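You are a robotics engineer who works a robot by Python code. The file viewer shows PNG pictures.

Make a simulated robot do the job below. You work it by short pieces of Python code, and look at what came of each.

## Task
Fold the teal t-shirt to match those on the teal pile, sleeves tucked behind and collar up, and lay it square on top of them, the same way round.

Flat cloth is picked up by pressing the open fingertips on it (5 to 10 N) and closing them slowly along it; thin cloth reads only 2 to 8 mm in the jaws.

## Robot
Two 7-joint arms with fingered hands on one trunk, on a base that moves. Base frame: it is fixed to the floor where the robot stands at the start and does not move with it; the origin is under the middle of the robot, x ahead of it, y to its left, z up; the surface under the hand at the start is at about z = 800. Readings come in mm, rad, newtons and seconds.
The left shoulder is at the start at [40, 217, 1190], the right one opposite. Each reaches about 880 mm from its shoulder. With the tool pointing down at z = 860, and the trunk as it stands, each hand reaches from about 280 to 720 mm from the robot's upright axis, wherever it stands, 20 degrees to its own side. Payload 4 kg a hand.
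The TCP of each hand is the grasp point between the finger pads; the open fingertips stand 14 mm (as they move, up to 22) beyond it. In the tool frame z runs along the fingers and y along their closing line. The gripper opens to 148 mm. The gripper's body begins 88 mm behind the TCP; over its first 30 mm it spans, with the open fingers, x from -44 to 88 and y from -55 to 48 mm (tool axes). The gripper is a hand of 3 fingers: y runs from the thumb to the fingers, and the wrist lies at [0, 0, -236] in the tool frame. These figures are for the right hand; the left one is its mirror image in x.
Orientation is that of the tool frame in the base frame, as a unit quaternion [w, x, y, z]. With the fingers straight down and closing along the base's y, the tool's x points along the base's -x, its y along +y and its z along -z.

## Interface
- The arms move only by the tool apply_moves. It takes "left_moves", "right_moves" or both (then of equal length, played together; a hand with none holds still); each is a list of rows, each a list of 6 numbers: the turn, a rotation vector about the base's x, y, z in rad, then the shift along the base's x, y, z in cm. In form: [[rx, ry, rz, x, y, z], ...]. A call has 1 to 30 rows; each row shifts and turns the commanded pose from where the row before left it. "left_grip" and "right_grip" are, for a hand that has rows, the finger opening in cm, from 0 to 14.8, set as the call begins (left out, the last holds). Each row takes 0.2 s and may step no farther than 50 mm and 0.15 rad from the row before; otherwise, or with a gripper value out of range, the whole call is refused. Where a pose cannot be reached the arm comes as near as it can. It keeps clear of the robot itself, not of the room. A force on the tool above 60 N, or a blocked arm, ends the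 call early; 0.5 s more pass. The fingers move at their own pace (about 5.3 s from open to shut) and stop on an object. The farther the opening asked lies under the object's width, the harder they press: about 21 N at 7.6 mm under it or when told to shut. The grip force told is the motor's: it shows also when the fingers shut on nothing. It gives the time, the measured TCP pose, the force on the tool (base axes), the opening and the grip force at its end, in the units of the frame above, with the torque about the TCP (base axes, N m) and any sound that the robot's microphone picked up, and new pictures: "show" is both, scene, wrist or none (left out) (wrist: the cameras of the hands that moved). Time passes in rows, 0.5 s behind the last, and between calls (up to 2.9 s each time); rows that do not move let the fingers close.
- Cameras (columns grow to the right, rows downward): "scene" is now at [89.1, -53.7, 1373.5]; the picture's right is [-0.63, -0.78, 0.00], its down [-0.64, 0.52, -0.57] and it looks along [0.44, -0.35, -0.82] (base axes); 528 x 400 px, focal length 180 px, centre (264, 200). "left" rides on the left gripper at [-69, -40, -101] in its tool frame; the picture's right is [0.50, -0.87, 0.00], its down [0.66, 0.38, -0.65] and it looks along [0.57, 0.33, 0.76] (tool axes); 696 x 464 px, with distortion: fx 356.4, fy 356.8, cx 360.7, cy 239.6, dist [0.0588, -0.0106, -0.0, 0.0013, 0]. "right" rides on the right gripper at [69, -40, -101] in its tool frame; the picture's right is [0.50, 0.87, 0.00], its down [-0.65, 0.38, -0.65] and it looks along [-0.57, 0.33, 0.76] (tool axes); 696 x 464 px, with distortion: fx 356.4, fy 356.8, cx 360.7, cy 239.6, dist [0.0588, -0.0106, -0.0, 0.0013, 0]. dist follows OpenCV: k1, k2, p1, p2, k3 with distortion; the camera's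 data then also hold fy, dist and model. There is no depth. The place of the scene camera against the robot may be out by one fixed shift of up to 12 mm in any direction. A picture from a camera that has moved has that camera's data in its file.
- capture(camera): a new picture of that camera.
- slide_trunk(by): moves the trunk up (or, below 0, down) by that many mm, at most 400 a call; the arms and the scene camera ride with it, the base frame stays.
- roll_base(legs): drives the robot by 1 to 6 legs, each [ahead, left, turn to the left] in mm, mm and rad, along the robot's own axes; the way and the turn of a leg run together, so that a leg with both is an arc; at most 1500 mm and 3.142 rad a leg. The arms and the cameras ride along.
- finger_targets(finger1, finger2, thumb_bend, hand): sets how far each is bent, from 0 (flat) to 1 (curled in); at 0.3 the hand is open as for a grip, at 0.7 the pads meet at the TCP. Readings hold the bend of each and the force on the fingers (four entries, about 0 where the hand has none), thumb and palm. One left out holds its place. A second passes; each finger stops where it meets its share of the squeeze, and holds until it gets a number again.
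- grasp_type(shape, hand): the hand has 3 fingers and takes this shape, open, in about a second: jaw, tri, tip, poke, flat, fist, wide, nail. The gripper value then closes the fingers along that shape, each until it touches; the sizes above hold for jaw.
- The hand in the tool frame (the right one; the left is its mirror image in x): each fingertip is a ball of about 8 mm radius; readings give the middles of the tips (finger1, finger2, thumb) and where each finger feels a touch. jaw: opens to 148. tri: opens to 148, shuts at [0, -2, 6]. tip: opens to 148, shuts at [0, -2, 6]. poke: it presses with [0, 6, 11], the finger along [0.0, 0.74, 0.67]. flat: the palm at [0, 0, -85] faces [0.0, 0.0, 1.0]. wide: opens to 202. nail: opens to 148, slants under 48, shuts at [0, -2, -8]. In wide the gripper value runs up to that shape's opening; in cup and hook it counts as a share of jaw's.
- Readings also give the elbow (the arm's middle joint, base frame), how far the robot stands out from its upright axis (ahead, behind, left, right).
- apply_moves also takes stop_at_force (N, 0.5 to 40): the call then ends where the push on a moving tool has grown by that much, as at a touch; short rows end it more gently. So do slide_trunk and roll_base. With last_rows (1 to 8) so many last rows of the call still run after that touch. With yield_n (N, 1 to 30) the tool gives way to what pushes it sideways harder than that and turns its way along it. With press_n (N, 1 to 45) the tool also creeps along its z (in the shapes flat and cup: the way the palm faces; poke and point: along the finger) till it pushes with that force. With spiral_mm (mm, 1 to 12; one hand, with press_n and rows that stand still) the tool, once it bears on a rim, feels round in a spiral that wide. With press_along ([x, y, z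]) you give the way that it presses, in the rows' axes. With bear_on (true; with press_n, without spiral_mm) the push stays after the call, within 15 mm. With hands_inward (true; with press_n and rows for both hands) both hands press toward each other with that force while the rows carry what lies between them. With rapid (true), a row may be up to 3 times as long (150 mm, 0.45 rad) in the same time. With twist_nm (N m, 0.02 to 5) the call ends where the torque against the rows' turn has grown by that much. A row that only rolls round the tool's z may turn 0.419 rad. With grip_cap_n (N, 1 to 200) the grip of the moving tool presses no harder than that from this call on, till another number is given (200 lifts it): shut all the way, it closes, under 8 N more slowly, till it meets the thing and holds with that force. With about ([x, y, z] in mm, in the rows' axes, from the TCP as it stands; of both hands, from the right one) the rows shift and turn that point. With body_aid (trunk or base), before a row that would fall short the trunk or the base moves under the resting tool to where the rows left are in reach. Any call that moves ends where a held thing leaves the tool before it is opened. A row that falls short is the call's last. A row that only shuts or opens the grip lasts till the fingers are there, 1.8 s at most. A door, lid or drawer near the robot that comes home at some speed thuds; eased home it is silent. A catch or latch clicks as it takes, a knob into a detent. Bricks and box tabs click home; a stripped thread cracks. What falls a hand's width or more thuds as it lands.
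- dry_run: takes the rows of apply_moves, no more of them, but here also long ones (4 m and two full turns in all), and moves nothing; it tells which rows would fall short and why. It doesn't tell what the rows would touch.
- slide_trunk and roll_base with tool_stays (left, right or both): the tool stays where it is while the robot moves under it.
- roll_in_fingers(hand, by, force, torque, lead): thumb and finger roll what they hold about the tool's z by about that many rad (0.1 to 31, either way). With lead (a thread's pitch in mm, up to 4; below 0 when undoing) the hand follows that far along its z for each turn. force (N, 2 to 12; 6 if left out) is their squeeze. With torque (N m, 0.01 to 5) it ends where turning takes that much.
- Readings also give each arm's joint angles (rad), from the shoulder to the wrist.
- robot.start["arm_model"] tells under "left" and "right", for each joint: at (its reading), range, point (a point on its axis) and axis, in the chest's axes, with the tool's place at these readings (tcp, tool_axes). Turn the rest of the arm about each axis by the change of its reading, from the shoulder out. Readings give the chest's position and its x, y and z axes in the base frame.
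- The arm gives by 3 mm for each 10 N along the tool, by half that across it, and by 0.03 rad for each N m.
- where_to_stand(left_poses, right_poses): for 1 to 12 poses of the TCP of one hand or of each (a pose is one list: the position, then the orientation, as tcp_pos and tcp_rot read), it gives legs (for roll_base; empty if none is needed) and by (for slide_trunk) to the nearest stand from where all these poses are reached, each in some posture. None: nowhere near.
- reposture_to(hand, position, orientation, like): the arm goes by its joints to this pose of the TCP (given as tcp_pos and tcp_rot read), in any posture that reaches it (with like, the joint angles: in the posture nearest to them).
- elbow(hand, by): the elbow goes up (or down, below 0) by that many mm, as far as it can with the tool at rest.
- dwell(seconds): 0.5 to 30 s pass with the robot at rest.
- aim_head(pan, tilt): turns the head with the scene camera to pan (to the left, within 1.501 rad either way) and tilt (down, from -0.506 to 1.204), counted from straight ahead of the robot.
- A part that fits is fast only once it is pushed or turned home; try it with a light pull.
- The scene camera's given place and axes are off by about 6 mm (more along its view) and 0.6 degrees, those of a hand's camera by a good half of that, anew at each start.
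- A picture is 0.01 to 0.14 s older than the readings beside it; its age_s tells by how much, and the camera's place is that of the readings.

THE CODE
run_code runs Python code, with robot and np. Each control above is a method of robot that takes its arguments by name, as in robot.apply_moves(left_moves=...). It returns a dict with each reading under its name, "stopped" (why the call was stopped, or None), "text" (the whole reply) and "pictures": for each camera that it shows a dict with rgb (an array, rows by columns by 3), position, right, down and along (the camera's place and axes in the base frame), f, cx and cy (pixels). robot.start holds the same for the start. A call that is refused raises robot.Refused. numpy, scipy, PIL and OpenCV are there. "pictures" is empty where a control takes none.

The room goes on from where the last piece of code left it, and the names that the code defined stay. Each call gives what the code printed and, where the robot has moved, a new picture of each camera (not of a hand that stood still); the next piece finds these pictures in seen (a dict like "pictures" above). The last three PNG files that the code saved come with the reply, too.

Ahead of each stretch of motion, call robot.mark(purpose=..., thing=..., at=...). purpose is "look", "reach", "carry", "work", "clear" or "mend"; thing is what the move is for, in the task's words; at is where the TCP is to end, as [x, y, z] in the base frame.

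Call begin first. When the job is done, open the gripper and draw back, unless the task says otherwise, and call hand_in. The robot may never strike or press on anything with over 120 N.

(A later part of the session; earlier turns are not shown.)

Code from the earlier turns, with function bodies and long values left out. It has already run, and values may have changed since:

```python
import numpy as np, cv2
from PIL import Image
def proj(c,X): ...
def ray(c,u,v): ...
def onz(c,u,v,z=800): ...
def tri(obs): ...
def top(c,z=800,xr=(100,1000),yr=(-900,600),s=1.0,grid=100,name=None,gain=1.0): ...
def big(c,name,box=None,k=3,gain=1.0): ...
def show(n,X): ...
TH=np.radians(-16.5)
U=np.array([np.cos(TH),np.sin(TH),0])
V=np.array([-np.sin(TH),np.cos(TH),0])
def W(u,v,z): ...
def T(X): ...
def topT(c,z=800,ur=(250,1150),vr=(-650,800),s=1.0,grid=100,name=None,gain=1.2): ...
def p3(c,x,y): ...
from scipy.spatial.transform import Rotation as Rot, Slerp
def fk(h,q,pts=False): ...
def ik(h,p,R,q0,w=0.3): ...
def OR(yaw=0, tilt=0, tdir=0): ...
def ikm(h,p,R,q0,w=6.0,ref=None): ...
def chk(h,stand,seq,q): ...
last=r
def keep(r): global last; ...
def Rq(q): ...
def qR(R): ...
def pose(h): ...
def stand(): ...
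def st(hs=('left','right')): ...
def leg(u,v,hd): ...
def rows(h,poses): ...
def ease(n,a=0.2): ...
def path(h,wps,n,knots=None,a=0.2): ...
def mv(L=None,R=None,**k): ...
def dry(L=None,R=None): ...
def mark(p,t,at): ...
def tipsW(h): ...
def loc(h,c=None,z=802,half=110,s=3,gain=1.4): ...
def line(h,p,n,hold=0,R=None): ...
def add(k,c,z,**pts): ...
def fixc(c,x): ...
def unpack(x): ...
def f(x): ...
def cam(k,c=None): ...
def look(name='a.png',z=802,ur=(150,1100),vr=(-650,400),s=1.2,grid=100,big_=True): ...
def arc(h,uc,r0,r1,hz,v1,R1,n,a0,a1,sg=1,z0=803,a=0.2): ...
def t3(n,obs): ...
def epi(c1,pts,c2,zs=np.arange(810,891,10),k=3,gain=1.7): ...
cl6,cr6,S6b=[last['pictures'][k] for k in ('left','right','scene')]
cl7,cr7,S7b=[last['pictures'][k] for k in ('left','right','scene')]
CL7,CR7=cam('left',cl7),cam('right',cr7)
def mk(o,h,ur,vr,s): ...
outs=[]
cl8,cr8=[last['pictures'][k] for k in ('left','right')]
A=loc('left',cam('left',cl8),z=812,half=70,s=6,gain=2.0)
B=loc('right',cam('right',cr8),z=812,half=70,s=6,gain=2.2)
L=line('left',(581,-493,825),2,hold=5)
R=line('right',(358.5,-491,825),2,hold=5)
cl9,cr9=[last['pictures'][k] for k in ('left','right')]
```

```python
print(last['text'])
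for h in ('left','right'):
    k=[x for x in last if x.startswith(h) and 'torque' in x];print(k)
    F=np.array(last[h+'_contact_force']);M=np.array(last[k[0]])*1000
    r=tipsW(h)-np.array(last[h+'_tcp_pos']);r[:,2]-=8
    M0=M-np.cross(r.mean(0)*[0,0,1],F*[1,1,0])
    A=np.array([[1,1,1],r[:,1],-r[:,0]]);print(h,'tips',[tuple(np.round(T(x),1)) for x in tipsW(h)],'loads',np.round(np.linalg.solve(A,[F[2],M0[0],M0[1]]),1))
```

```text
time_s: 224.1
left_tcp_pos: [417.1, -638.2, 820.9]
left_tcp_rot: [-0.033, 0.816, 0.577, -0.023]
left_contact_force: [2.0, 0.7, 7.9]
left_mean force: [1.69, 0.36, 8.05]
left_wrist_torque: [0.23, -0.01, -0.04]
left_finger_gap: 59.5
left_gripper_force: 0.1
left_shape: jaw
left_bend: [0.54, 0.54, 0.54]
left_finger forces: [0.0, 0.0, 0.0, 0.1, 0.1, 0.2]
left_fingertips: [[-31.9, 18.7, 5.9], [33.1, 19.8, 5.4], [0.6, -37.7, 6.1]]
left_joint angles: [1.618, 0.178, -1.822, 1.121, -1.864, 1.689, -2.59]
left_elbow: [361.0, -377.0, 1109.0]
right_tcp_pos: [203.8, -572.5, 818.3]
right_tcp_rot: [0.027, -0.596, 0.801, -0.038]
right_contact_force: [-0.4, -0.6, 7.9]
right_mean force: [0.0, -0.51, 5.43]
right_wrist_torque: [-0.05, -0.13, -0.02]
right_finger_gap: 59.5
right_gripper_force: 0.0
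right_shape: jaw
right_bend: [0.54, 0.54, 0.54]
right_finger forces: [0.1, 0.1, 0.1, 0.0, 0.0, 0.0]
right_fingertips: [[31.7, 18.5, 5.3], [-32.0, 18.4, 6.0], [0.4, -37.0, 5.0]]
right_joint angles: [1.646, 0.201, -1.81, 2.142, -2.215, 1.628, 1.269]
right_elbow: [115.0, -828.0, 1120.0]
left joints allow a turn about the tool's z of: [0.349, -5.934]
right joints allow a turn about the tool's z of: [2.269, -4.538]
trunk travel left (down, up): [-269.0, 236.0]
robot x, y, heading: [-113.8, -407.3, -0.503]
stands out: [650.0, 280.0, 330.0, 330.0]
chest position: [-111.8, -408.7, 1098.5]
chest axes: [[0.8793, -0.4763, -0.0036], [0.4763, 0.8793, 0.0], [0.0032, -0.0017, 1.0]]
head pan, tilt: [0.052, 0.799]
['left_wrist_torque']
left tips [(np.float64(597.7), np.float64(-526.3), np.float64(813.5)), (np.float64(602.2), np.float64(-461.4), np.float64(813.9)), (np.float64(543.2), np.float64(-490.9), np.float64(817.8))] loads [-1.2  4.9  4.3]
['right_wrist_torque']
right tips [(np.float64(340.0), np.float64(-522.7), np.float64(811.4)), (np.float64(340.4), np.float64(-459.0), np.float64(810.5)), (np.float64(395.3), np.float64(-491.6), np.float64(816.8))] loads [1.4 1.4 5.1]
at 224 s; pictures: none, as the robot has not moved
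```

```python
def loads(h):
    F=np.array(last[h+'_contact_force']);M=np.array(last[h+'_wrist_torque'])*1000
    r=tipsW(h)-np.array(last[h+'_tcp_pos']);r[:,2]-=8
    M0=M-np.cross(r.mean(0)*[0,0,1],F*[1,1,0])
    A=np.array([[1,1,1],r[:,1],-r[:,0]]);print(h,'tips',[list(map(float,np.round(T(x),1))) for x in tipsW(h)],'loads',np.round(np.linalg.solve(A,[F[2],M0[0],M0[1]]),1))
pl,pr=pose('left')[0],pose('right')[0]
L=line('left',pl+[0.4,-0.7,-0.8],2,hold=2,R=OR(-93,7.3,154));R=line('right',pr+[0,0,-0.3],2,hold=2,R=OR(90,6.2,0))
mv(L,R,press_n=9.5,press_along=[0,0,-1]);st();loads('left');loads('right')
```

```text
t 225.8 stopped None stand [   6.6 -422.9  -12.3 1098.5]
left [ 582.2 -494.3  820.8] F [1.6, -0.1, 8.9] gap 59.5 grip 0.0 q [ 1.62  0.13 -1.85  1.02 -1.84  1.75 -2.67] elb [ 450. -278. 1109.]
   tips [[-31.5, 17.9, 4.4], [33.1, 19.8, 5.4], [0.6, -37.7, 6.1]] ff [0.0, 0.0, 0.0, 0.0, 0.1, 0.0]
right [ 357.4 -490.9  818. ] F [-0.6, -0.7, 9.8] gap 59.8 grip 0.1 q [ 1.65  0.2  -1.81  2.15 -2.24  1.63  1.28] elb [ 345. -761. 1120.]
   tips [[31.7, 18.5, 5.3], [-32.0, 18.4, 6.0], [0.2, -37.5, 5.7]] ff [0.0, 0.0, 0.1, 0.0, 0.1, 0.0]
left tips [[597.7, -526.4, 813.1], [603.0, -462.0, 814.4], [544.1, -491.6, 819.2]] loads [2.8 2.6 3.5]
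right tips [[339.7, -522.6, 810.7], [339.8, -458.9, 810.0], [395.3, -491.1, 816.5]] loads [3.7 1.9 4.1]
at 226 s; pictures: scene
```

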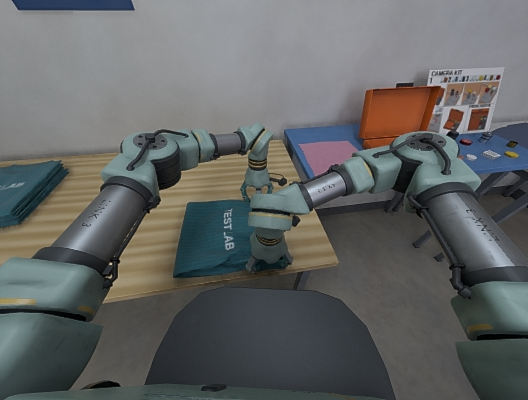

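```python
mark('reach','teal t-shirt',(558,-493,820))
pl,pr=pose('left')[0],pose('right')[0]
L=line('left',pl+[-24,1,0],9,hold=3,R=OR(-93,15,162));R=line('right',pr+[24,0,0],9,hold=3,R=OR(90,15,0))
mv(L,R,press_n=9,press_along=[0,0,-1],left_grip=0,right_grip=0,show='both');st()
cl10,cr10=[last['pictures'][k] for k in ('left','right')]
big(cl10,'l.png',k=2,gain=1.8);big(cr10,'r.png',k=2,gain=1.9);big(last['pictures']['scene'],'s.png',box=(160,170,320,290),k=8,gain=1.7)
```

```text
t 228.8 stopped None stand [   6.7 -422.9  -12.3 1098.5]
left [ 557.8 -493.4  819.3] F [2.1, -0.7, 5.7] gap 16.3 grip 20.7 q [ 1.61  0.08 -1.89  0.94 -1.78  1.88 -2.79] elb [ 448. -293. 1105.]
   tips [[-8.4, 5.2, 4.3], [14.6, 6.8, 3.4], [-0.4, -12.1, 2.7]] ff [0.1, 0.0, 0.0, 0.0, 0.0, 0.1]
right [ 383.  -490.9  818.1] F [1.5, -0.3, 6.3] gap 20.6 grip 21.2 q [ 1.67  0.18 -1.86  2.19 -2.4   1.63  1.36] elb [ 347. -757. 1126.]
   tips [[10.3, 6.4, 3.3], [-9.5, 4.8, 3.6], [0.2, -16.0, 3.7]] ff [0.2, 0.0, 0.0, 0.1, 0.0, 0.1]
at 229 s; pictures: scene, right, left, l.png, r.png, s.png
```

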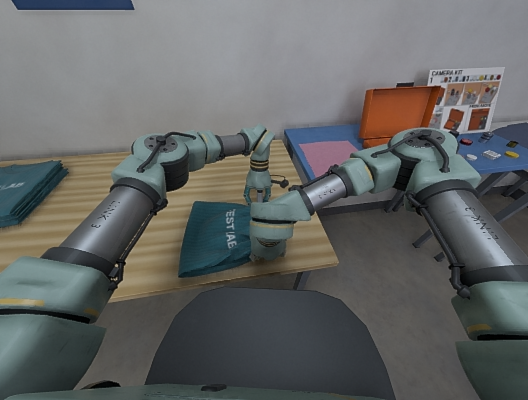

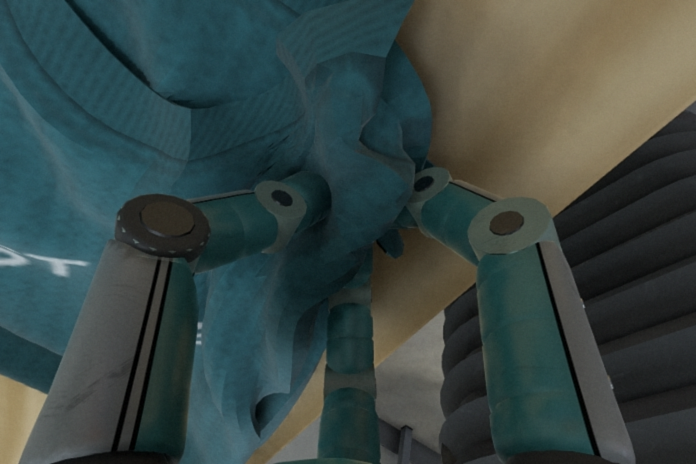

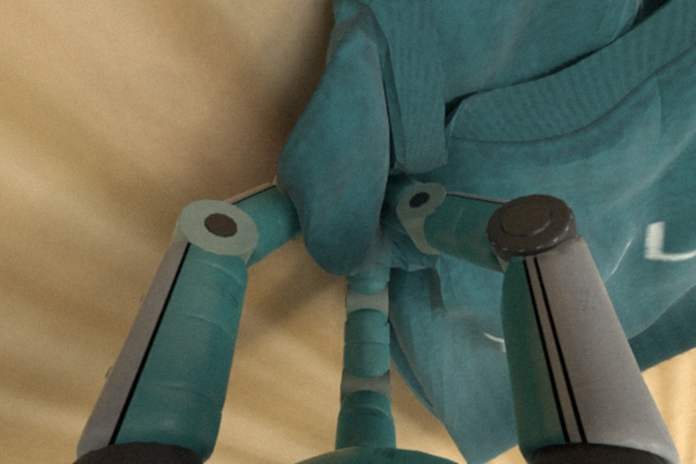

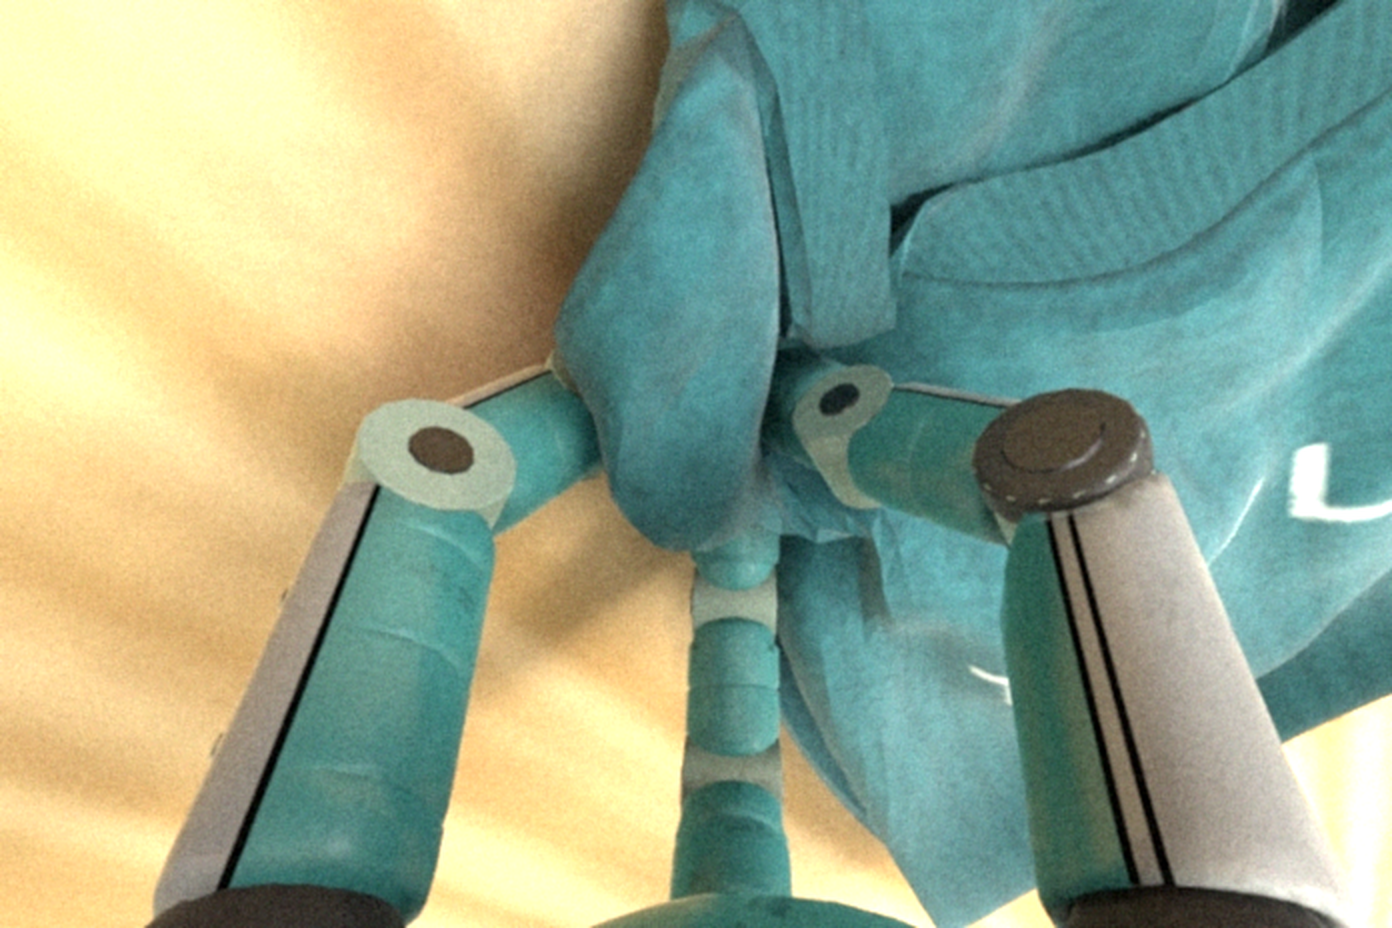

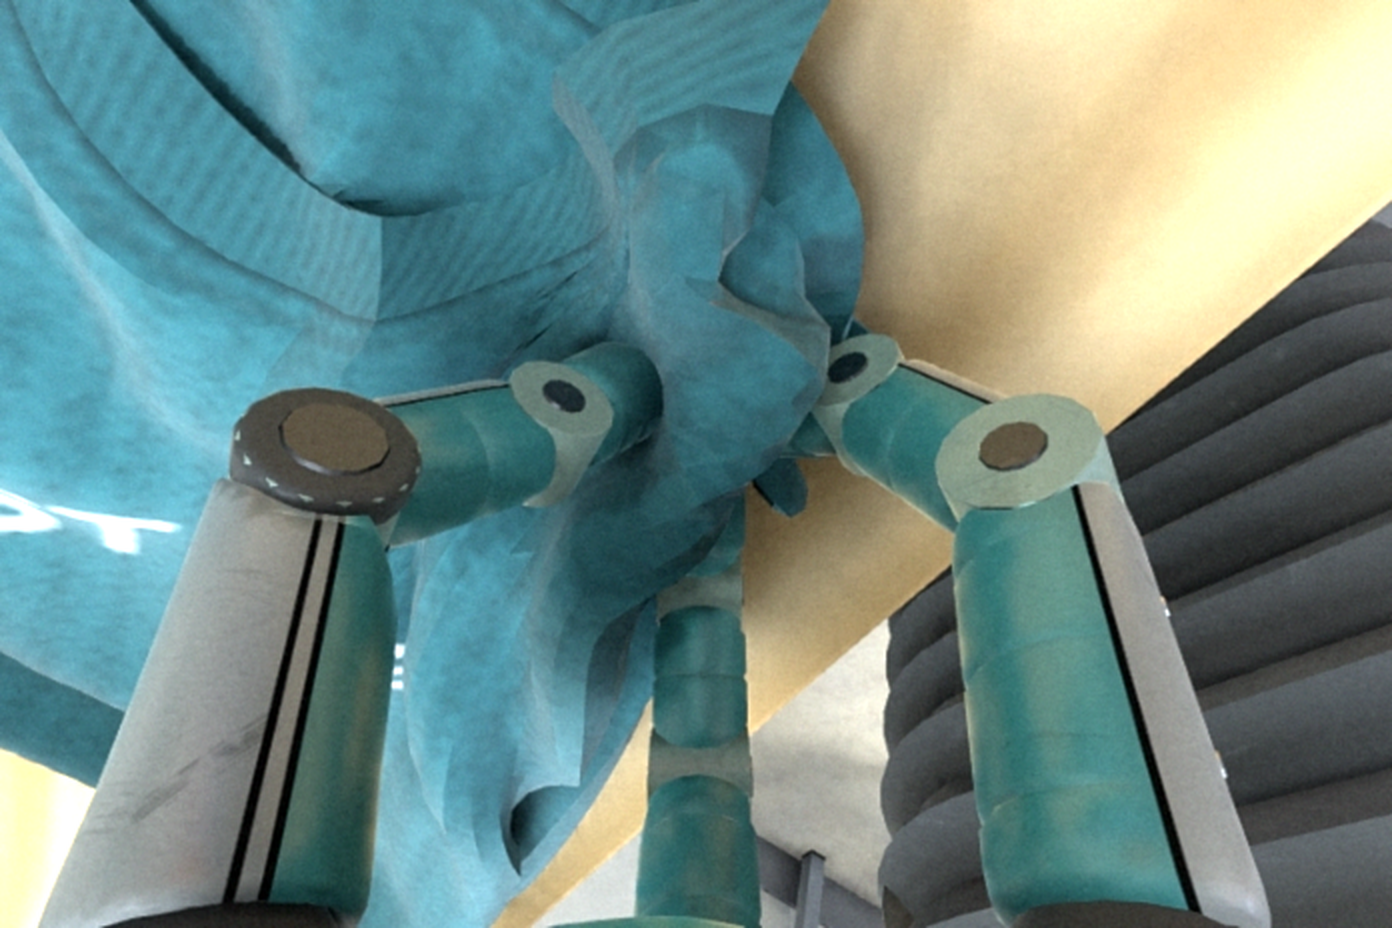

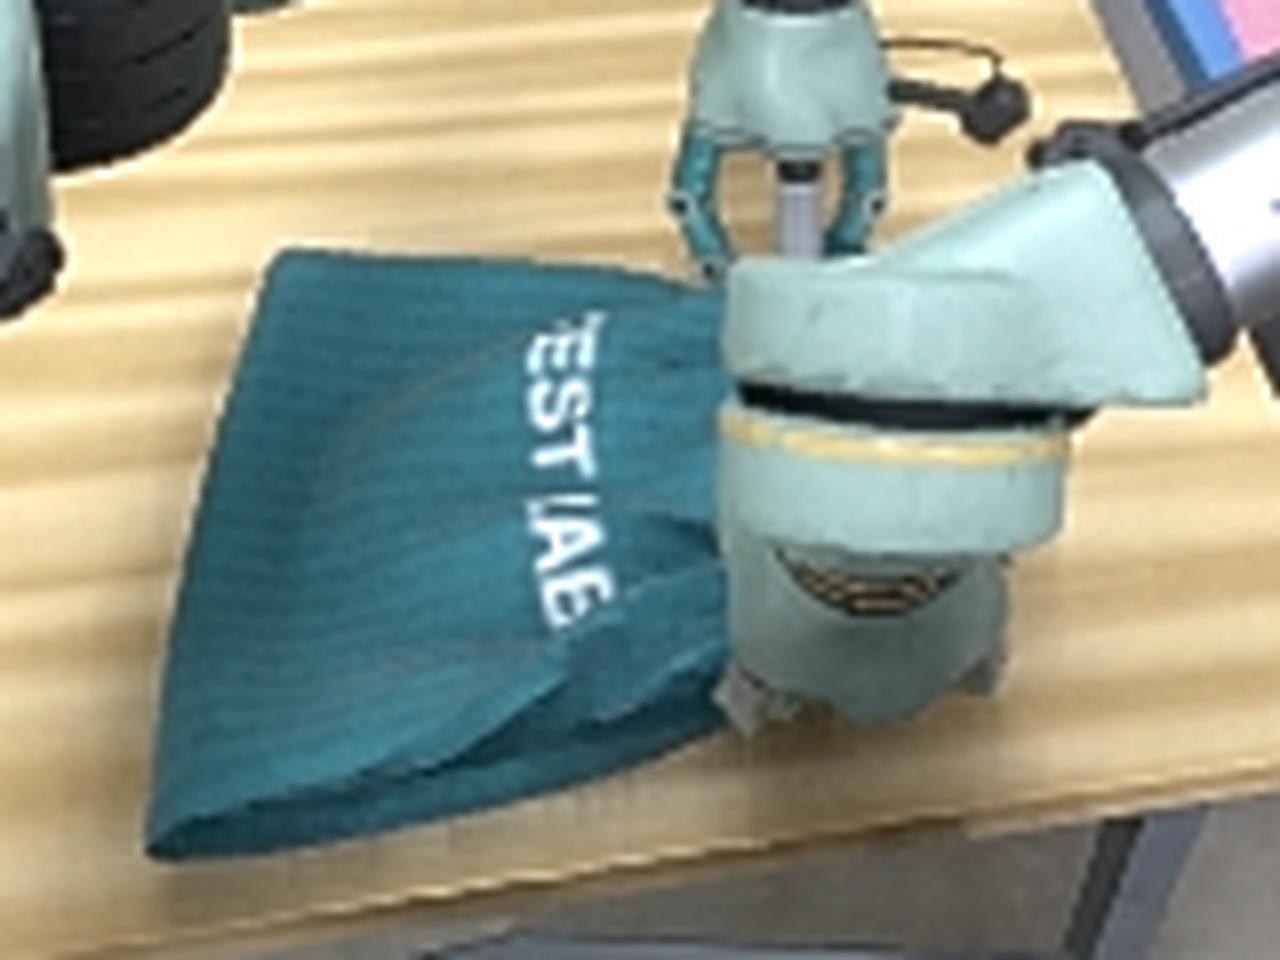

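```python
PL0,RL0=pose('left');PR0,RR0=pose('right')
def pair(C,th,phi,half=87.5,inw=0,skew=0):
    # th: direction right->left grip (deg from +u); phi: forward tilt about the grip line; inw: extra inward tilt
    Rz=Rot.from_rotvec([0,0,np.radians(th)]).as_matrix();Rf=Rot.from_rotvec(-U*np.radians(phi)).as_matrix()
    d=np.array([np.cos(np.radians(th)),np.sin(np.radians(th)),0]);out={}
    for h,s,R0 in (('left',1,RL0),('right',-1,RR0)):
        Ri=Rot.from_rotvec(V*s*np.radians(inw)).as_matrix()
        out[h]=(np.array(C,float)+s*half*d+[0,0,s*skew],Rz@Rf@Ri@R0)
    return out
p=pair((470,-492,819),0,30,inw=10)
for h in p: print(h,'tool z in table',np.round([p[h][1][:,2]@U,p[h][1][:,2]@V,p[h][1][2,2]],2))
print(PL0,PR0)
```

```text
left tool z in table [-0.42 -0.38 -0.83]
right tool z in table [ 0.42 -0.45 -0.78]
[ 557.80183953 -493.39380601  819.3       ] [ 383.00602786 -490.93734083  818.1       ]
at 229 s; pictures: none, as the robot has not moved
```

```python
def sim(seq,q0=None,pr=True):
    q={h:np.array(last[h+'_joint angles']) for h in ('left','right')} if q0 is None else dict(q0)
    for stn,args in seq:
        P=pair(*args)
        u,v,hd,zc=stn;C=Rot.from_rotvec([0,0,TH+np.radians(hd)]).as_matrix();c=W(u,v,zc);s=''
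        for h in P:
            q[h],e=ikm(h,C.T@(W(*P[h][0])-c),C.T@P[h][1],q[h]);pp=fk(h,q[h],1)[2]
            s+=' | %s q%s e%.1f el%s wr%s'%(h[0],np.round(q[h],1),e,np.round(T(C@pp[3]+c)).astype(int),np.round(T(C@pp[5]+c)).astype(int))
        if pr: print(args,s)
    return q
s0=stand();s1=(85,400,5,1098)
seq=[(s0,((470,-485,870),0,4)),(s0,((475,-430,980),12,15)),(s0,((505,-420,1090),42,25)),(s0,((545,-455,1175),76,30)),
(s1,((620,480,1175),93.5,30)),(s1,((640,480,1100),93.5,30)),(s1,((750,477,1010),93.5,30)),(s1,((830,474,930),93.5,33)),(s1,((885,472,868),93.5,38)),(s1,((900,472,868),93.5,42))]
sim(seq);
```

```text
((470, -485, 870), 0, 4)  | l q[ 1.7  0.2 -1.9  1.  -1.7  1.9 -2.8] e0.4 el[ 449 -268 1136] wr[ 616 -488 1098] | r q[ 1.9  0.1 -1.9  2.1 -2.2  1.5  1.4] e0.1 el[ 336 -726 1206] wr[ 321 -469 1097]
((475, -430, 980), 12, 15)  | l q[ 1.8  0.5 -1.7  1.3 -1.6  1.9 -2.6] e0.2 el[ 436 -142 1185] wr[ 610 -360 1204] | r q[ 2.1 -0.  -1.8  2.  -1.9  1.7  1. ] e0.0 el[ 305 -666 1294] wr[ 317 -403 1200]
((505, -420, 1090), 42, 25)  | l q[ 2.   0.7 -1.6  1.5 -1.7  1.8 -2.1] e0.1 el[ 397  -56 1214] wr[ 561 -263 1304] | r q[ 2.3  0.1 -1.7  1.9 -1.9  1.7  0.2] e0.0 el[ 266 -717 1335] wr[ 330 -448 1296]
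((545, -455, 1175), 76, 30)  | l q[ 2.2  0.7 -1.6  1.6 -1.8  1.8 -1.3] e0.0 el[ 373  -60 1267] wr[ 486 -289 1381] | r q[ 2.2  0.4 -1.6  1.6 -1.9  1.6 -0.8] e0.0 el[ 252 -800 1307] wr[ 399 -572 1372]
((620, 480, 1175), 93.5, 30)  | l q[ 2.2  0.6 -1.6  1.6 -1.8  1.7 -1.2] e0.0 el[ 349  822 1279] wr[ 514  621 1381] | r q[ 2.2  0.5 -1.6  1.7 -1.9  1.6 -0.9] e0.0 el[ 426   72 1294] wr[ 515  325 1372]
((640, 480, 1100), 93.5, 30)  | l q[ 2.   0.6 -1.6  1.7 -1.9  1.6 -1.1] e0.0 el[ 365  833 1239] wr[ 534  621 1306] | r q[ 2.1  0.5 -1.6  1.7 -2.   1.5 -0.8] e0.0 el[ 445   63 1256] wr[ 535  325 1297]
((750, 477, 1010), 93.5, 30)  | l q[ 1.8  0.4 -1.7  1.3 -1.9  1.4 -1.3] e0.0 el[ 420  781 1184] wr[ 644  618 1216] | r q[ 1.8  0.4 -1.7  1.4 -2.   1.3 -1. ] e0.0 el[ 481   96 1191] wr[ 645  322 1207]
((830, 474, 930), 93.5, 33)  | l q[ 1.6  0.3 -1.7  0.8 -1.8  1.2 -1.5] e0.0 el[ 454  717 1125] wr[ 714  614 1131] | r q[ 1.7  0.3 -1.7  1.  -1.9  1.1 -1.1] e0.1 el[ 501  139 1129] wr[ 715  318 1121]
((885, 472, 868), 93.5, 38)  | l q[ 1.5 -0.  -1.5  0.2 -1.7  1.  -1.9] e4.2 el[ 467  616 1075] wr[ 746  611 1057] | r q[ 1.5  0.2 -1.6  0.6 -1.9  0.9 -1.4] e0.1 el[ 505  192 1074] wr[ 754  315 1047]
((900, 472, 868), 93.5, 42)  | l q[ 1.5 -0.  -1.5  0.2 -1.7  0.9 -1.9] e6.3 el[ 466  615 1069] wr[ 745  609 1047] | r q[ 1.5  0.1 -1.6  0.6 -1.9  0.8 -1.4] e0.1 el[ 504  200 1068] wr[ 757  314 1037]
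at 229 s; pictures: none, as the robot has not moved
```

```python
for s1 in [(78,310,4,1030),(78,340,4,1030),(80,320,3,1000)]:
    print(s1)
    seq=[(s0,((545,-455,1175),76,30)),(s1,((620,480,1160),93.5,22)),(s1,((635,480,1100),93.5,15)),(s1,((690,477,1060),93.5,15)),(s1,((750,477,1010),93.5,18)),(s1,((830,474,930),93.5,30)),(s1,((870,472,868),93.5,42)),(s1,((895,472,868),93.5,50))]
    sim(seq)
```

```text
(78, 310, 4, 1030)
((545, -455, 1175), 76, 30)  | l q[ 2.2  0.7 -1.6  1.6 -1.8  1.8 -1.3] e0.0 el[ 373  -60 1267] wr[ 486 -289 1381] | r q[ 2.2  0.4 -1.6  1.6 -1.9  1.6 -0.8] e0.0 el[ 252 -800 1307] wr[ 399 -572 1372]
((620, 480, 1160), 93.5, 22)  | l q[ 2.3  0.6 -1.7  1.2 -1.8  2.1 -1.7] e0.1 el[ 328  729 1236] wr[ 544  622 1378] | r q[ 2.2  0.1 -1.6  1.1 -1.7  1.8 -1.1] e0.1 el[ 414  105 1261] wr[ 544  326 1371]
((635, 480, 1100), 93.5, 15)  | l q[ 2.2  0.6 -1.7  1.1 -1.7  2.  -1.7] e0.1 el[ 351  725 1211] wr[ 586  624 1324] | r q[ 2.1  0.1 -1.6  1.1 -1.7  1.8 -1.2] e0.1 el[ 437  109 1229] wr[ 585  328 1320]
((690, 477, 1060), 93.5, 15)  | l q[ 2.1  0.5 -1.7  0.9 -1.8  2.  -1.8] e0.1 el[ 388  691 1188] wr[ 641  621 1284] | r q[ 2.   0.  -1.7  0.8 -1.7  1.8 -1.3] e0.1 el[ 454  135 1196] wr[ 640  325 1280]
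((750, 477, 1010), 93.5, 18)  | l q[ 1.9  0.3 -1.7  0.6 -1.8  1.9 -2. ] e0.2 el[ 423  649 1153] wr[ 689  620 1232] | r q[ 1.9 -0.1 -1.7  0.6 -1.8  1.7 -1.5] e0.1 el[ 466  172 1153] wr[ 689  324 1226]
((830, 474, 930), 93.5, 30)  | l q[ 1.7  0.3 -1.6  0.5 -1.8  1.5 -2. ] e0.1 el[ 448  620 1092] wr[ 724  615 1136] | r q[ 1.7 -0.1 -1.6  0.4 -1.8  1.3 -1.5] e0.1 el[ 476  198 1089] wr[ 725  319 1127]
((870, 472, 868), 93.5, 42)  | l q[ 1.6  0.3 -1.6  0.6 -1.8  1.1 -1.8] e0.0 el[ 446  644 1041] wr[ 723  610 1050] | r q[ 1.6 -0.  -1.7  0.5 -1.9  0.9 -1.2] e0.1 el[ 487  171 1041] wr[ 727  314 1037]
((895, 472, 868), 93.5, 50)  | l q[ 1.6  0.3 -1.6  0.6 -1.7  0.9 -1.7] e0.0 el[ 447  642 1029] wr[ 725  609 1029] | r q[ 1.6 -0.1 -1.7  0.5 -1.9  0.7 -1.2] e0.1 el[ 486  177 1028] wr[ 730  313 1014]
(78, 340, 4, 1030)
((545, -455, 1175), 76, 30)  | l q[ 2.2  0.7 -1.6  1.6 -1.8  1.8 -1.3] e0.0 el[ 373  -60 1267] wr[ 486 -289 1381] | r q[ 2.2  0.4 -1.6  1.6 -1.9  1.6 -0.8] e0.0 el[ 252 -800 1307] wr[ 399 -572 1372]
((620, 480, 1160), 93.5, 22)  | l q[ 2.3  0.6 -1.7  1.2 -1.8  2.  -1.6] e0.1 el[ 335  746 1240] wr[ 544  622 1378] | r q[ 2.2  0.2 -1.6  1.2 -1.7  1.8 -1.1] e0.1 el[ 414  106 1260] wr[ 544  326 1371]
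((635, 480, 1100), 93.5, 15)  | l q[ 2.2  0.5 -1.7  1.2 -1.7  2.  -1.7] e0.1 el[ 358  743 1214] wr[ 586  624 1324] | r q[ 2.1  0.2 -1.6  1.1 -1.7  1.8 -1.2] e0.0 el[ 436  110 1229] wr[ 585  328 1320]
((690, 477, 1060), 93.5, 15)  | l q[ 2.1  0.4 -1.7  0.9 -1.7  2.  -1.8] e0.1 el[ 393  709 1190] wr[ 641  621 1284] | r q[ 2.   0.1 -1.7  0.9 -1.7  1.8 -1.3] e0.1 el[ 455  133 1197] wr[ 640  325 1280]
((750, 477, 1010), 93.5, 18)  | l q[ 1.9  0.3 -1.7  0.7 -1.8  1.8 -1.9] e0.1 el[ 425  670 1154] wr[ 689  620 1232] | r q[ 1.9  0.1 -1.7  0.7 -1.8  1.7 -1.4] e0.1 el[ 471  164 1157] wr[ 689  324 1226]
((830, 474, 930), 93.5, 30)  | l q[ 1.7  0.2 -1.6  0.5 -1.8  1.5 -1.9] e0.1 el[ 450  643 1093] wr[ 724  615 1136] | r q[ 1.7  0.  -1.7  0.6 -1.8  1.3 -1.4] e0.0 el[ 486  179 1093] wr[ 725  319 1127]
((870, 472, 868), 93.5, 42)  | l q[ 1.6  0.3 -1.6  0.7 -1.8  1.1 -1.7] e0.0 el[ 449  664 1043] wr[ 723  610 1050] | r q[ 1.6  0.1 -1.7  0.7 -1.9  0.9 -1.2] e0.1 el[ 493  162 1045] wr[ 727  314 1037]
((895, 472, 868), 93.5, 50)  | l q[ 1.6  0.3 -1.6  0.7 -1.8  0.9 -1.6] e0.0 el[ 450  662 1031] wr[ 725  609 1029] | r q[ 1.6  0.  -1.7  0.6 -2.   0.7 -1.1] e0.1 el[ 493  167 1032] wr[ 730  313 1014]
(80, 320, 3, 1000)
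((545, -455, 1175), 76, 30)  | l q[ 2.2  0.7 -1.6  1.6 -1.8  1.8 -1.3] e0.0 el[ 373  -60 1267] wr[ 486 -289 1381] | r q[ 2.2  0.4 -1.6  1.6 -1.9  1.6 -0.8] e0.0 el[ 252 -800 1307] wr[ 399 -572 1372]
((620, 480, 1160), 93.5, 22)  | l q[ 2.3  0.6 -1.7  1.1 -1.8  2.1 -1.8] e0.1 el[ 331  720 1225] wr[ 544  622 1378] | r q[ 2.3  0.1 -1.6  1.  -1.7  1.9 -1.3] e0.1 el[ 401  123 1244] wr[ 544  326 1371]
((635, 480, 1100), 93.5, 15)  | l q[ 2.2  0.5 -1.8  1.1 -1.7  2.1 -1.8] e0.1 el[ 355  719 1199] wr[ 586  624 1324] | r q[ 2.2  0.1 -1.6  1.  -1.7  1.9 -1.3] e0.1 el[ 425  125 1213] wr[ 585  328 1320]
((690, 477, 1060), 93.5, 15)  | l q[ 2.1  0.4 -1.8  0.8 -1.8  2.1 -1.9] e0.1 el[ 391  685 1176] wr[ 641  621 1284] | r q[ 2.1  0.  -1.7  0.7 -1.7  1.8 -1.4] e0.1 el[ 443  154 1180] wr[ 640  325 1280]
((750, 477, 1010), 93.5, 18)  | l q[ 2.   0.3 -1.7  0.6 -1.8  1.9 -2. ] e0.2 el[ 426  645 1139] wr[ 689  620 1232] | r q[ 2.  -0.1 -1.7  0.4 -1.8  1.8 -1.6] e0.2 el[ 455  202 1135] wr[ 689  324 1226]
((830, 474, 930), 93.5, 30)  | l q[ 1.8  0.3 -1.6  0.5 -1.8  1.5 -1.9] e0.1 el[ 451  628 1079] wr[ 724  615 1136] | r q[ 1.8 -0.2 -1.6  0.2 -1.8  1.4 -1.6] e1.0 el[ 467  224 1073] wr[ 724  318 1127]
((870, 472, 868), 93.5, 42)  | l q[ 1.7  0.4 -1.6  0.7 -1.8  1.1 -1.7] e0.0 el[ 449  659 1030] wr[ 723  610 1050] | r q[ 1.7 -0.  -1.7  0.5 -1.9  1.  -1.3] e0.1 el[ 486  173 1029] wr[ 727  314 1037]
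((895, 472, 868), 93.5, 50)  | l q[ 1.6  0.4 -1.6  0.7 -1.8  0.9 -1.6] e0.0 el[ 450  659 1017] wr[ 725  609 1029] | r q[ 1.6 -0.1 -1.7  0.5 -1.9  0.8 -1.2] e0.1 el[ 486  176 1016] wr[ 730  313 1014]
at 229 s; pictures: none, as the robot has not moved
```

```python
def ppath(keys,n,knots=None,a=0.2):
    Ps=[pair(*k) for k in keys]
    return [path(h,[P[h] for P in Ps],n,knots=knots,a=a) for h in ('left','right')]
def mx(L,R):
    o=[]
    for h,P in (('left',L),('right',R)):
        r=np.array(rows(h,P));o+=[round(float(np.linalg.norm(r[:,:3],axis=1).max()),3),round(float(np.linalg.norm(r[:,3:],axis=1).max()),2)]
    print('max row',o)
mark('carry','teal t-shirt',(470,-470,910))
L,R=ppath([((470,-490,845),0.5,1),((471,-468,910),4,7)],8,knots=[0,1,3]);mx(L,R)
mv(L,R,show='both');st()
cl11,cr11=[last['pictures'][k] for k in ('left','right')]
big(cl11,'l.png',k=2,gain=1.8);big(cr11,'r.png',k=2,gain=1.9);big(last['pictures']['scene'],'s.png',box=(160,150,320,290),k=8,gain=1.7)
```

```text
max row [0.027, 1.73, 0.027, 1.62]
t 232.3 stopped None stand [   6.6 -422.8  -12.3 1098.5]
left [ 558.  -460.2  906.6] F [0.5, -0.8, -0.8] gap 15.4 grip 20.5 q [ 1.75  0.29 -1.79  1.17 -1.71  1.89 -2.7 ] elb [ 451. -219. 1156.]
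   tips [[-6.9, 5.2, 4.2], [13.6, 5.5, 3.1], [-0.3, -11.1, 3.9]] ff [0.0, 0.0, 0.0, 0.1, 0.1, 0.0]
right [ 383.3 -475.4  906.9] F [0.9, 0.4, -1.2] gap 19.5 grip 21.3 q [ 1.88  0.1  -1.74  2.13 -2.16  1.75  1.19] elb [ 341. -721. 1205.]
   tips [[9.6, 5.4, 2.9], [-9.5, 4.8, 3.6], [0.5, -14.0, 3.1]] ff [0.0, 0.0, 0.0, 0.0, 0.0, 0.0]
at 232 s; pictures: scene, right, left, l.png, r.png, s.png
```

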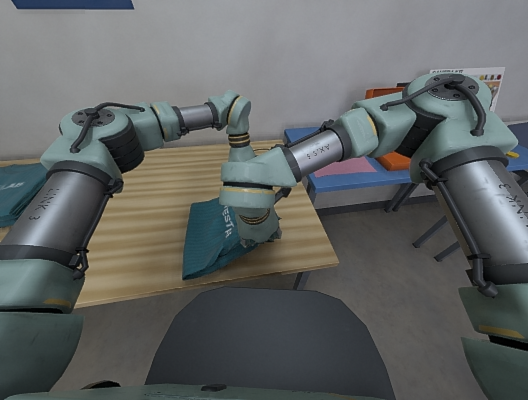

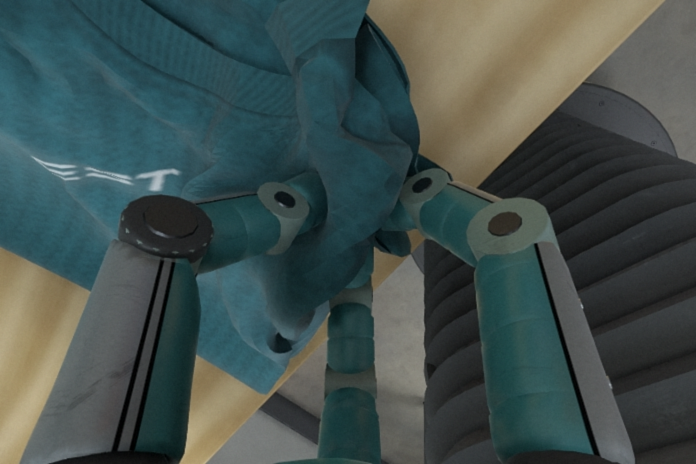

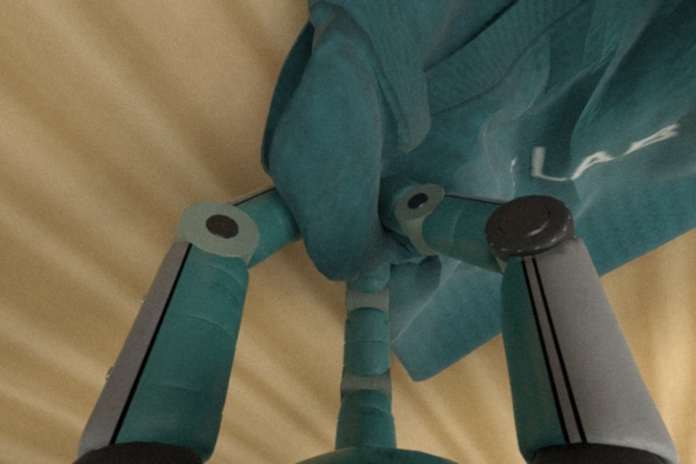

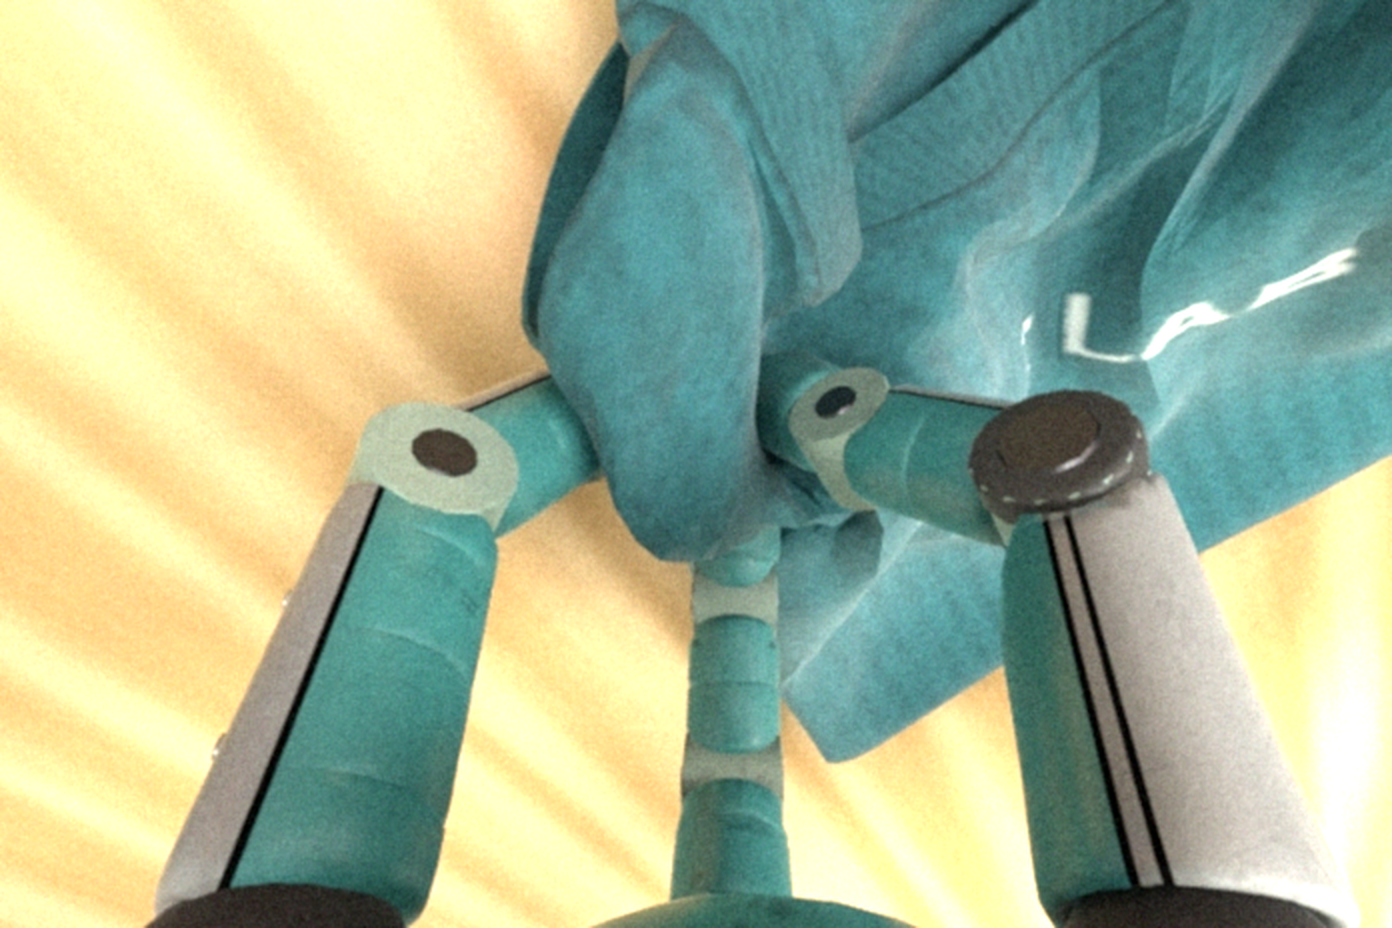

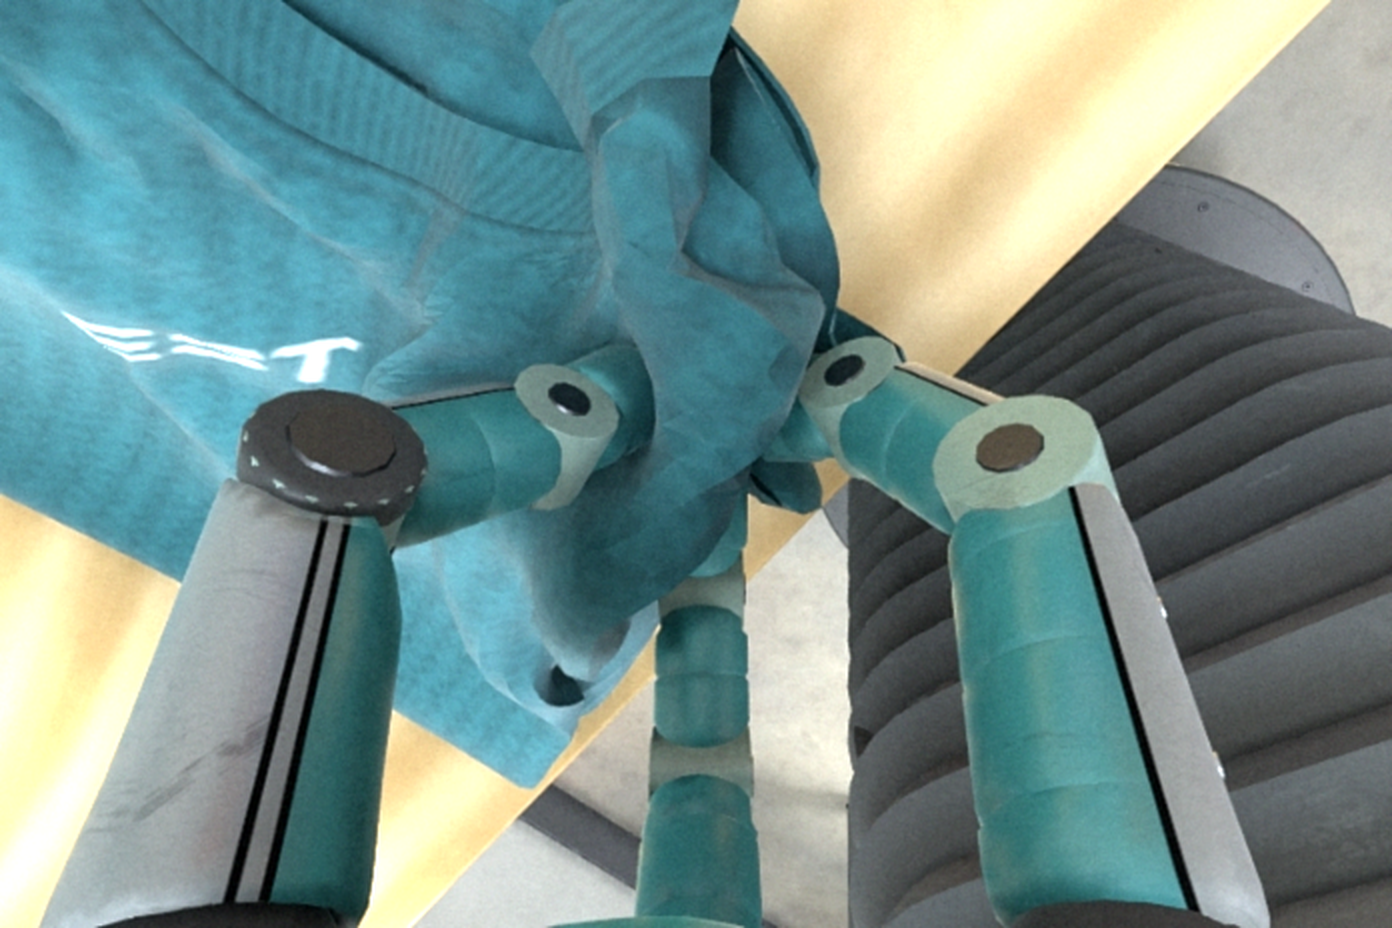

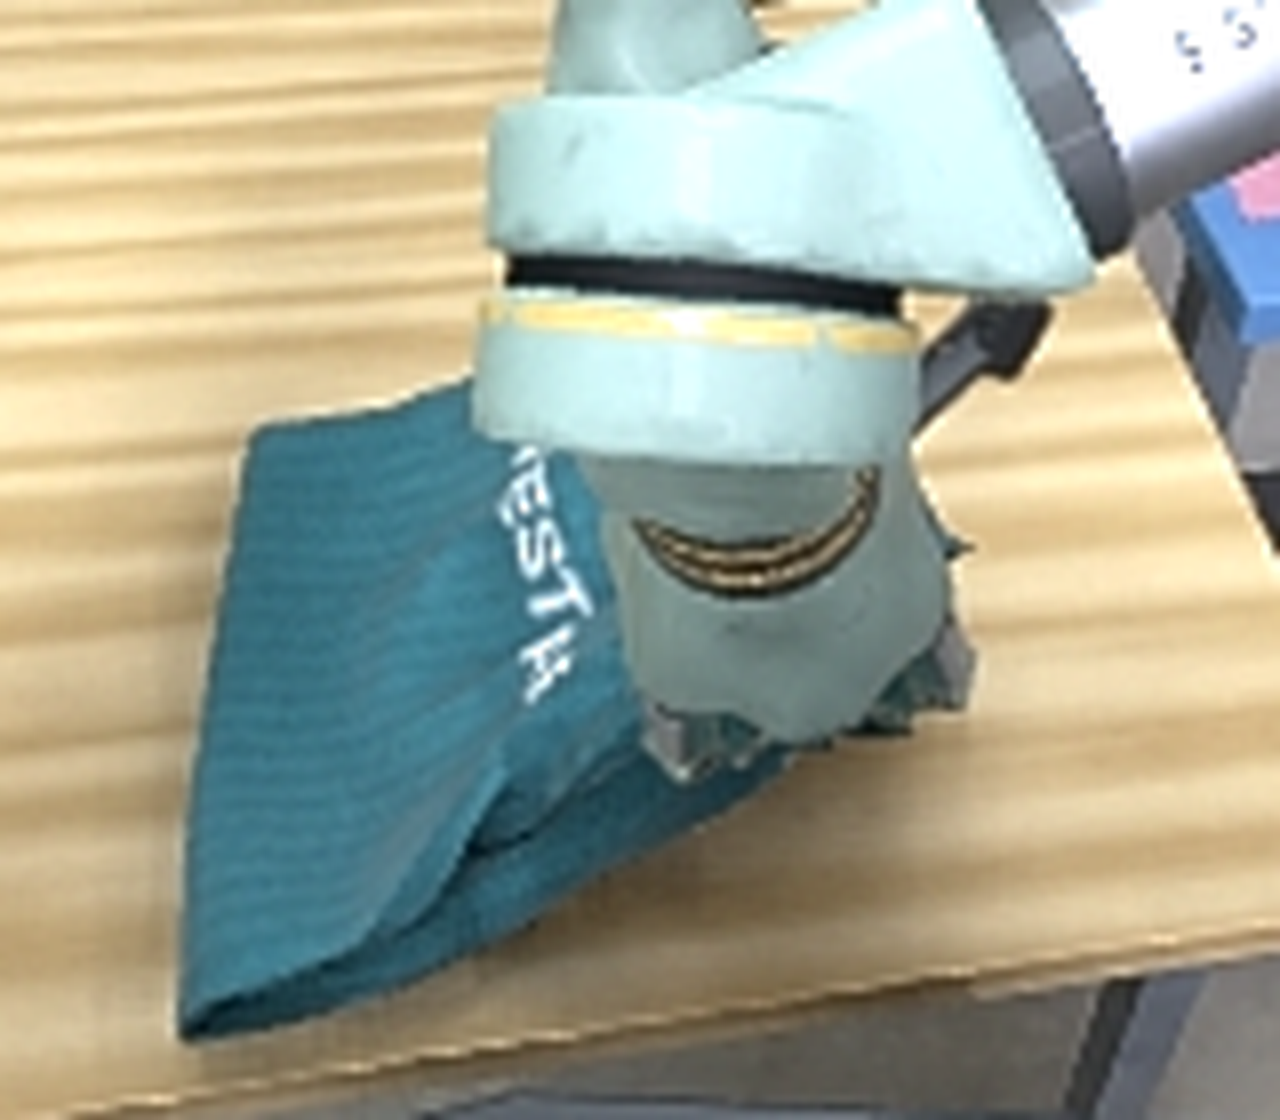

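```python
mark('carry','teal t-shirt',(579,-424,1175))
L,R=ppath([((486,-425,1010),15,12),((532,-410,1115),45,16),((579,-424,1176),77.2,16)],24,knots=[0,6,14,22]);mx(L,R)
dry(L,R)
```

```text
max row [0.077, 2.2, 0.077, 2.02]
every row is in reach
left fingertips at the last pose, as now bent (base frame): [[486.0, -497.0, 1173.0], [469.0, -484.0, 1169.0], [471.0, -506.0, 1175.0]]
right fingertips at the last pose, as now bent (base frame): [[399.0, -657.0, 1174.0], [383.0, -647.0, 1169.0], [399.0, -635.0, 1176.0]]
at 232 s; pictures: scene
```

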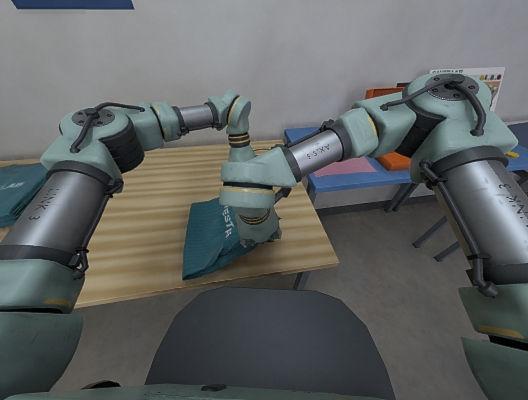

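```python
mv(L,R,show='both');st();print(last['stands out'])
cl12,cr12,S12b=[last['pictures'][k] for k in ('left','right','scene')]
big(cl12,'l.png',k=2,gain=1.8);big(cr12,'r.png',k=2,gain=1.9);big(S12b,'s.png',box=(130,30,350,250),k=6,gain=1.7)
```

```text
t 238.2 stopped None stand [   6.6 -422.8  -12.3 1098.5]
left [ 598.6 -339.5 1176.3] F [-0.4, -0.9, 0.0] gap 15.0 grip 20.8 q [ 2.2   0.59 -1.7   1.2  -1.75  2.05 -1.69] elb [ 380.  -98. 1285.]
   tips [[-8.6, 4.4, 4.1], [11.0, 8.5, 3.0], [-0.3, -11.1, 3.9]] ff [0.0, 0.0, 0.0, 0.1, 0.0, 0.1]
right [ 559.8 -509.2 1176.1] F [0.5, 0.6, -0.7] gap 19.0 grip 21.4 q [ 2.2   0.17 -1.65  1.17 -1.66  1.76 -1.1 ] elb [ 283. -735. 1312.]
   tips [[7.4, 7.0, 1.8], [-11.7, 2.5, 2.7], [0.5, -14.0, 3.1]] ff [0.0, 0.0, 0.0, 0.0, 0.0, 0.1]
[630.0, 280.0, 470.0, 320.0]
at 239 s; pictures: scene, right, left, l.png, r.png, s.png
```

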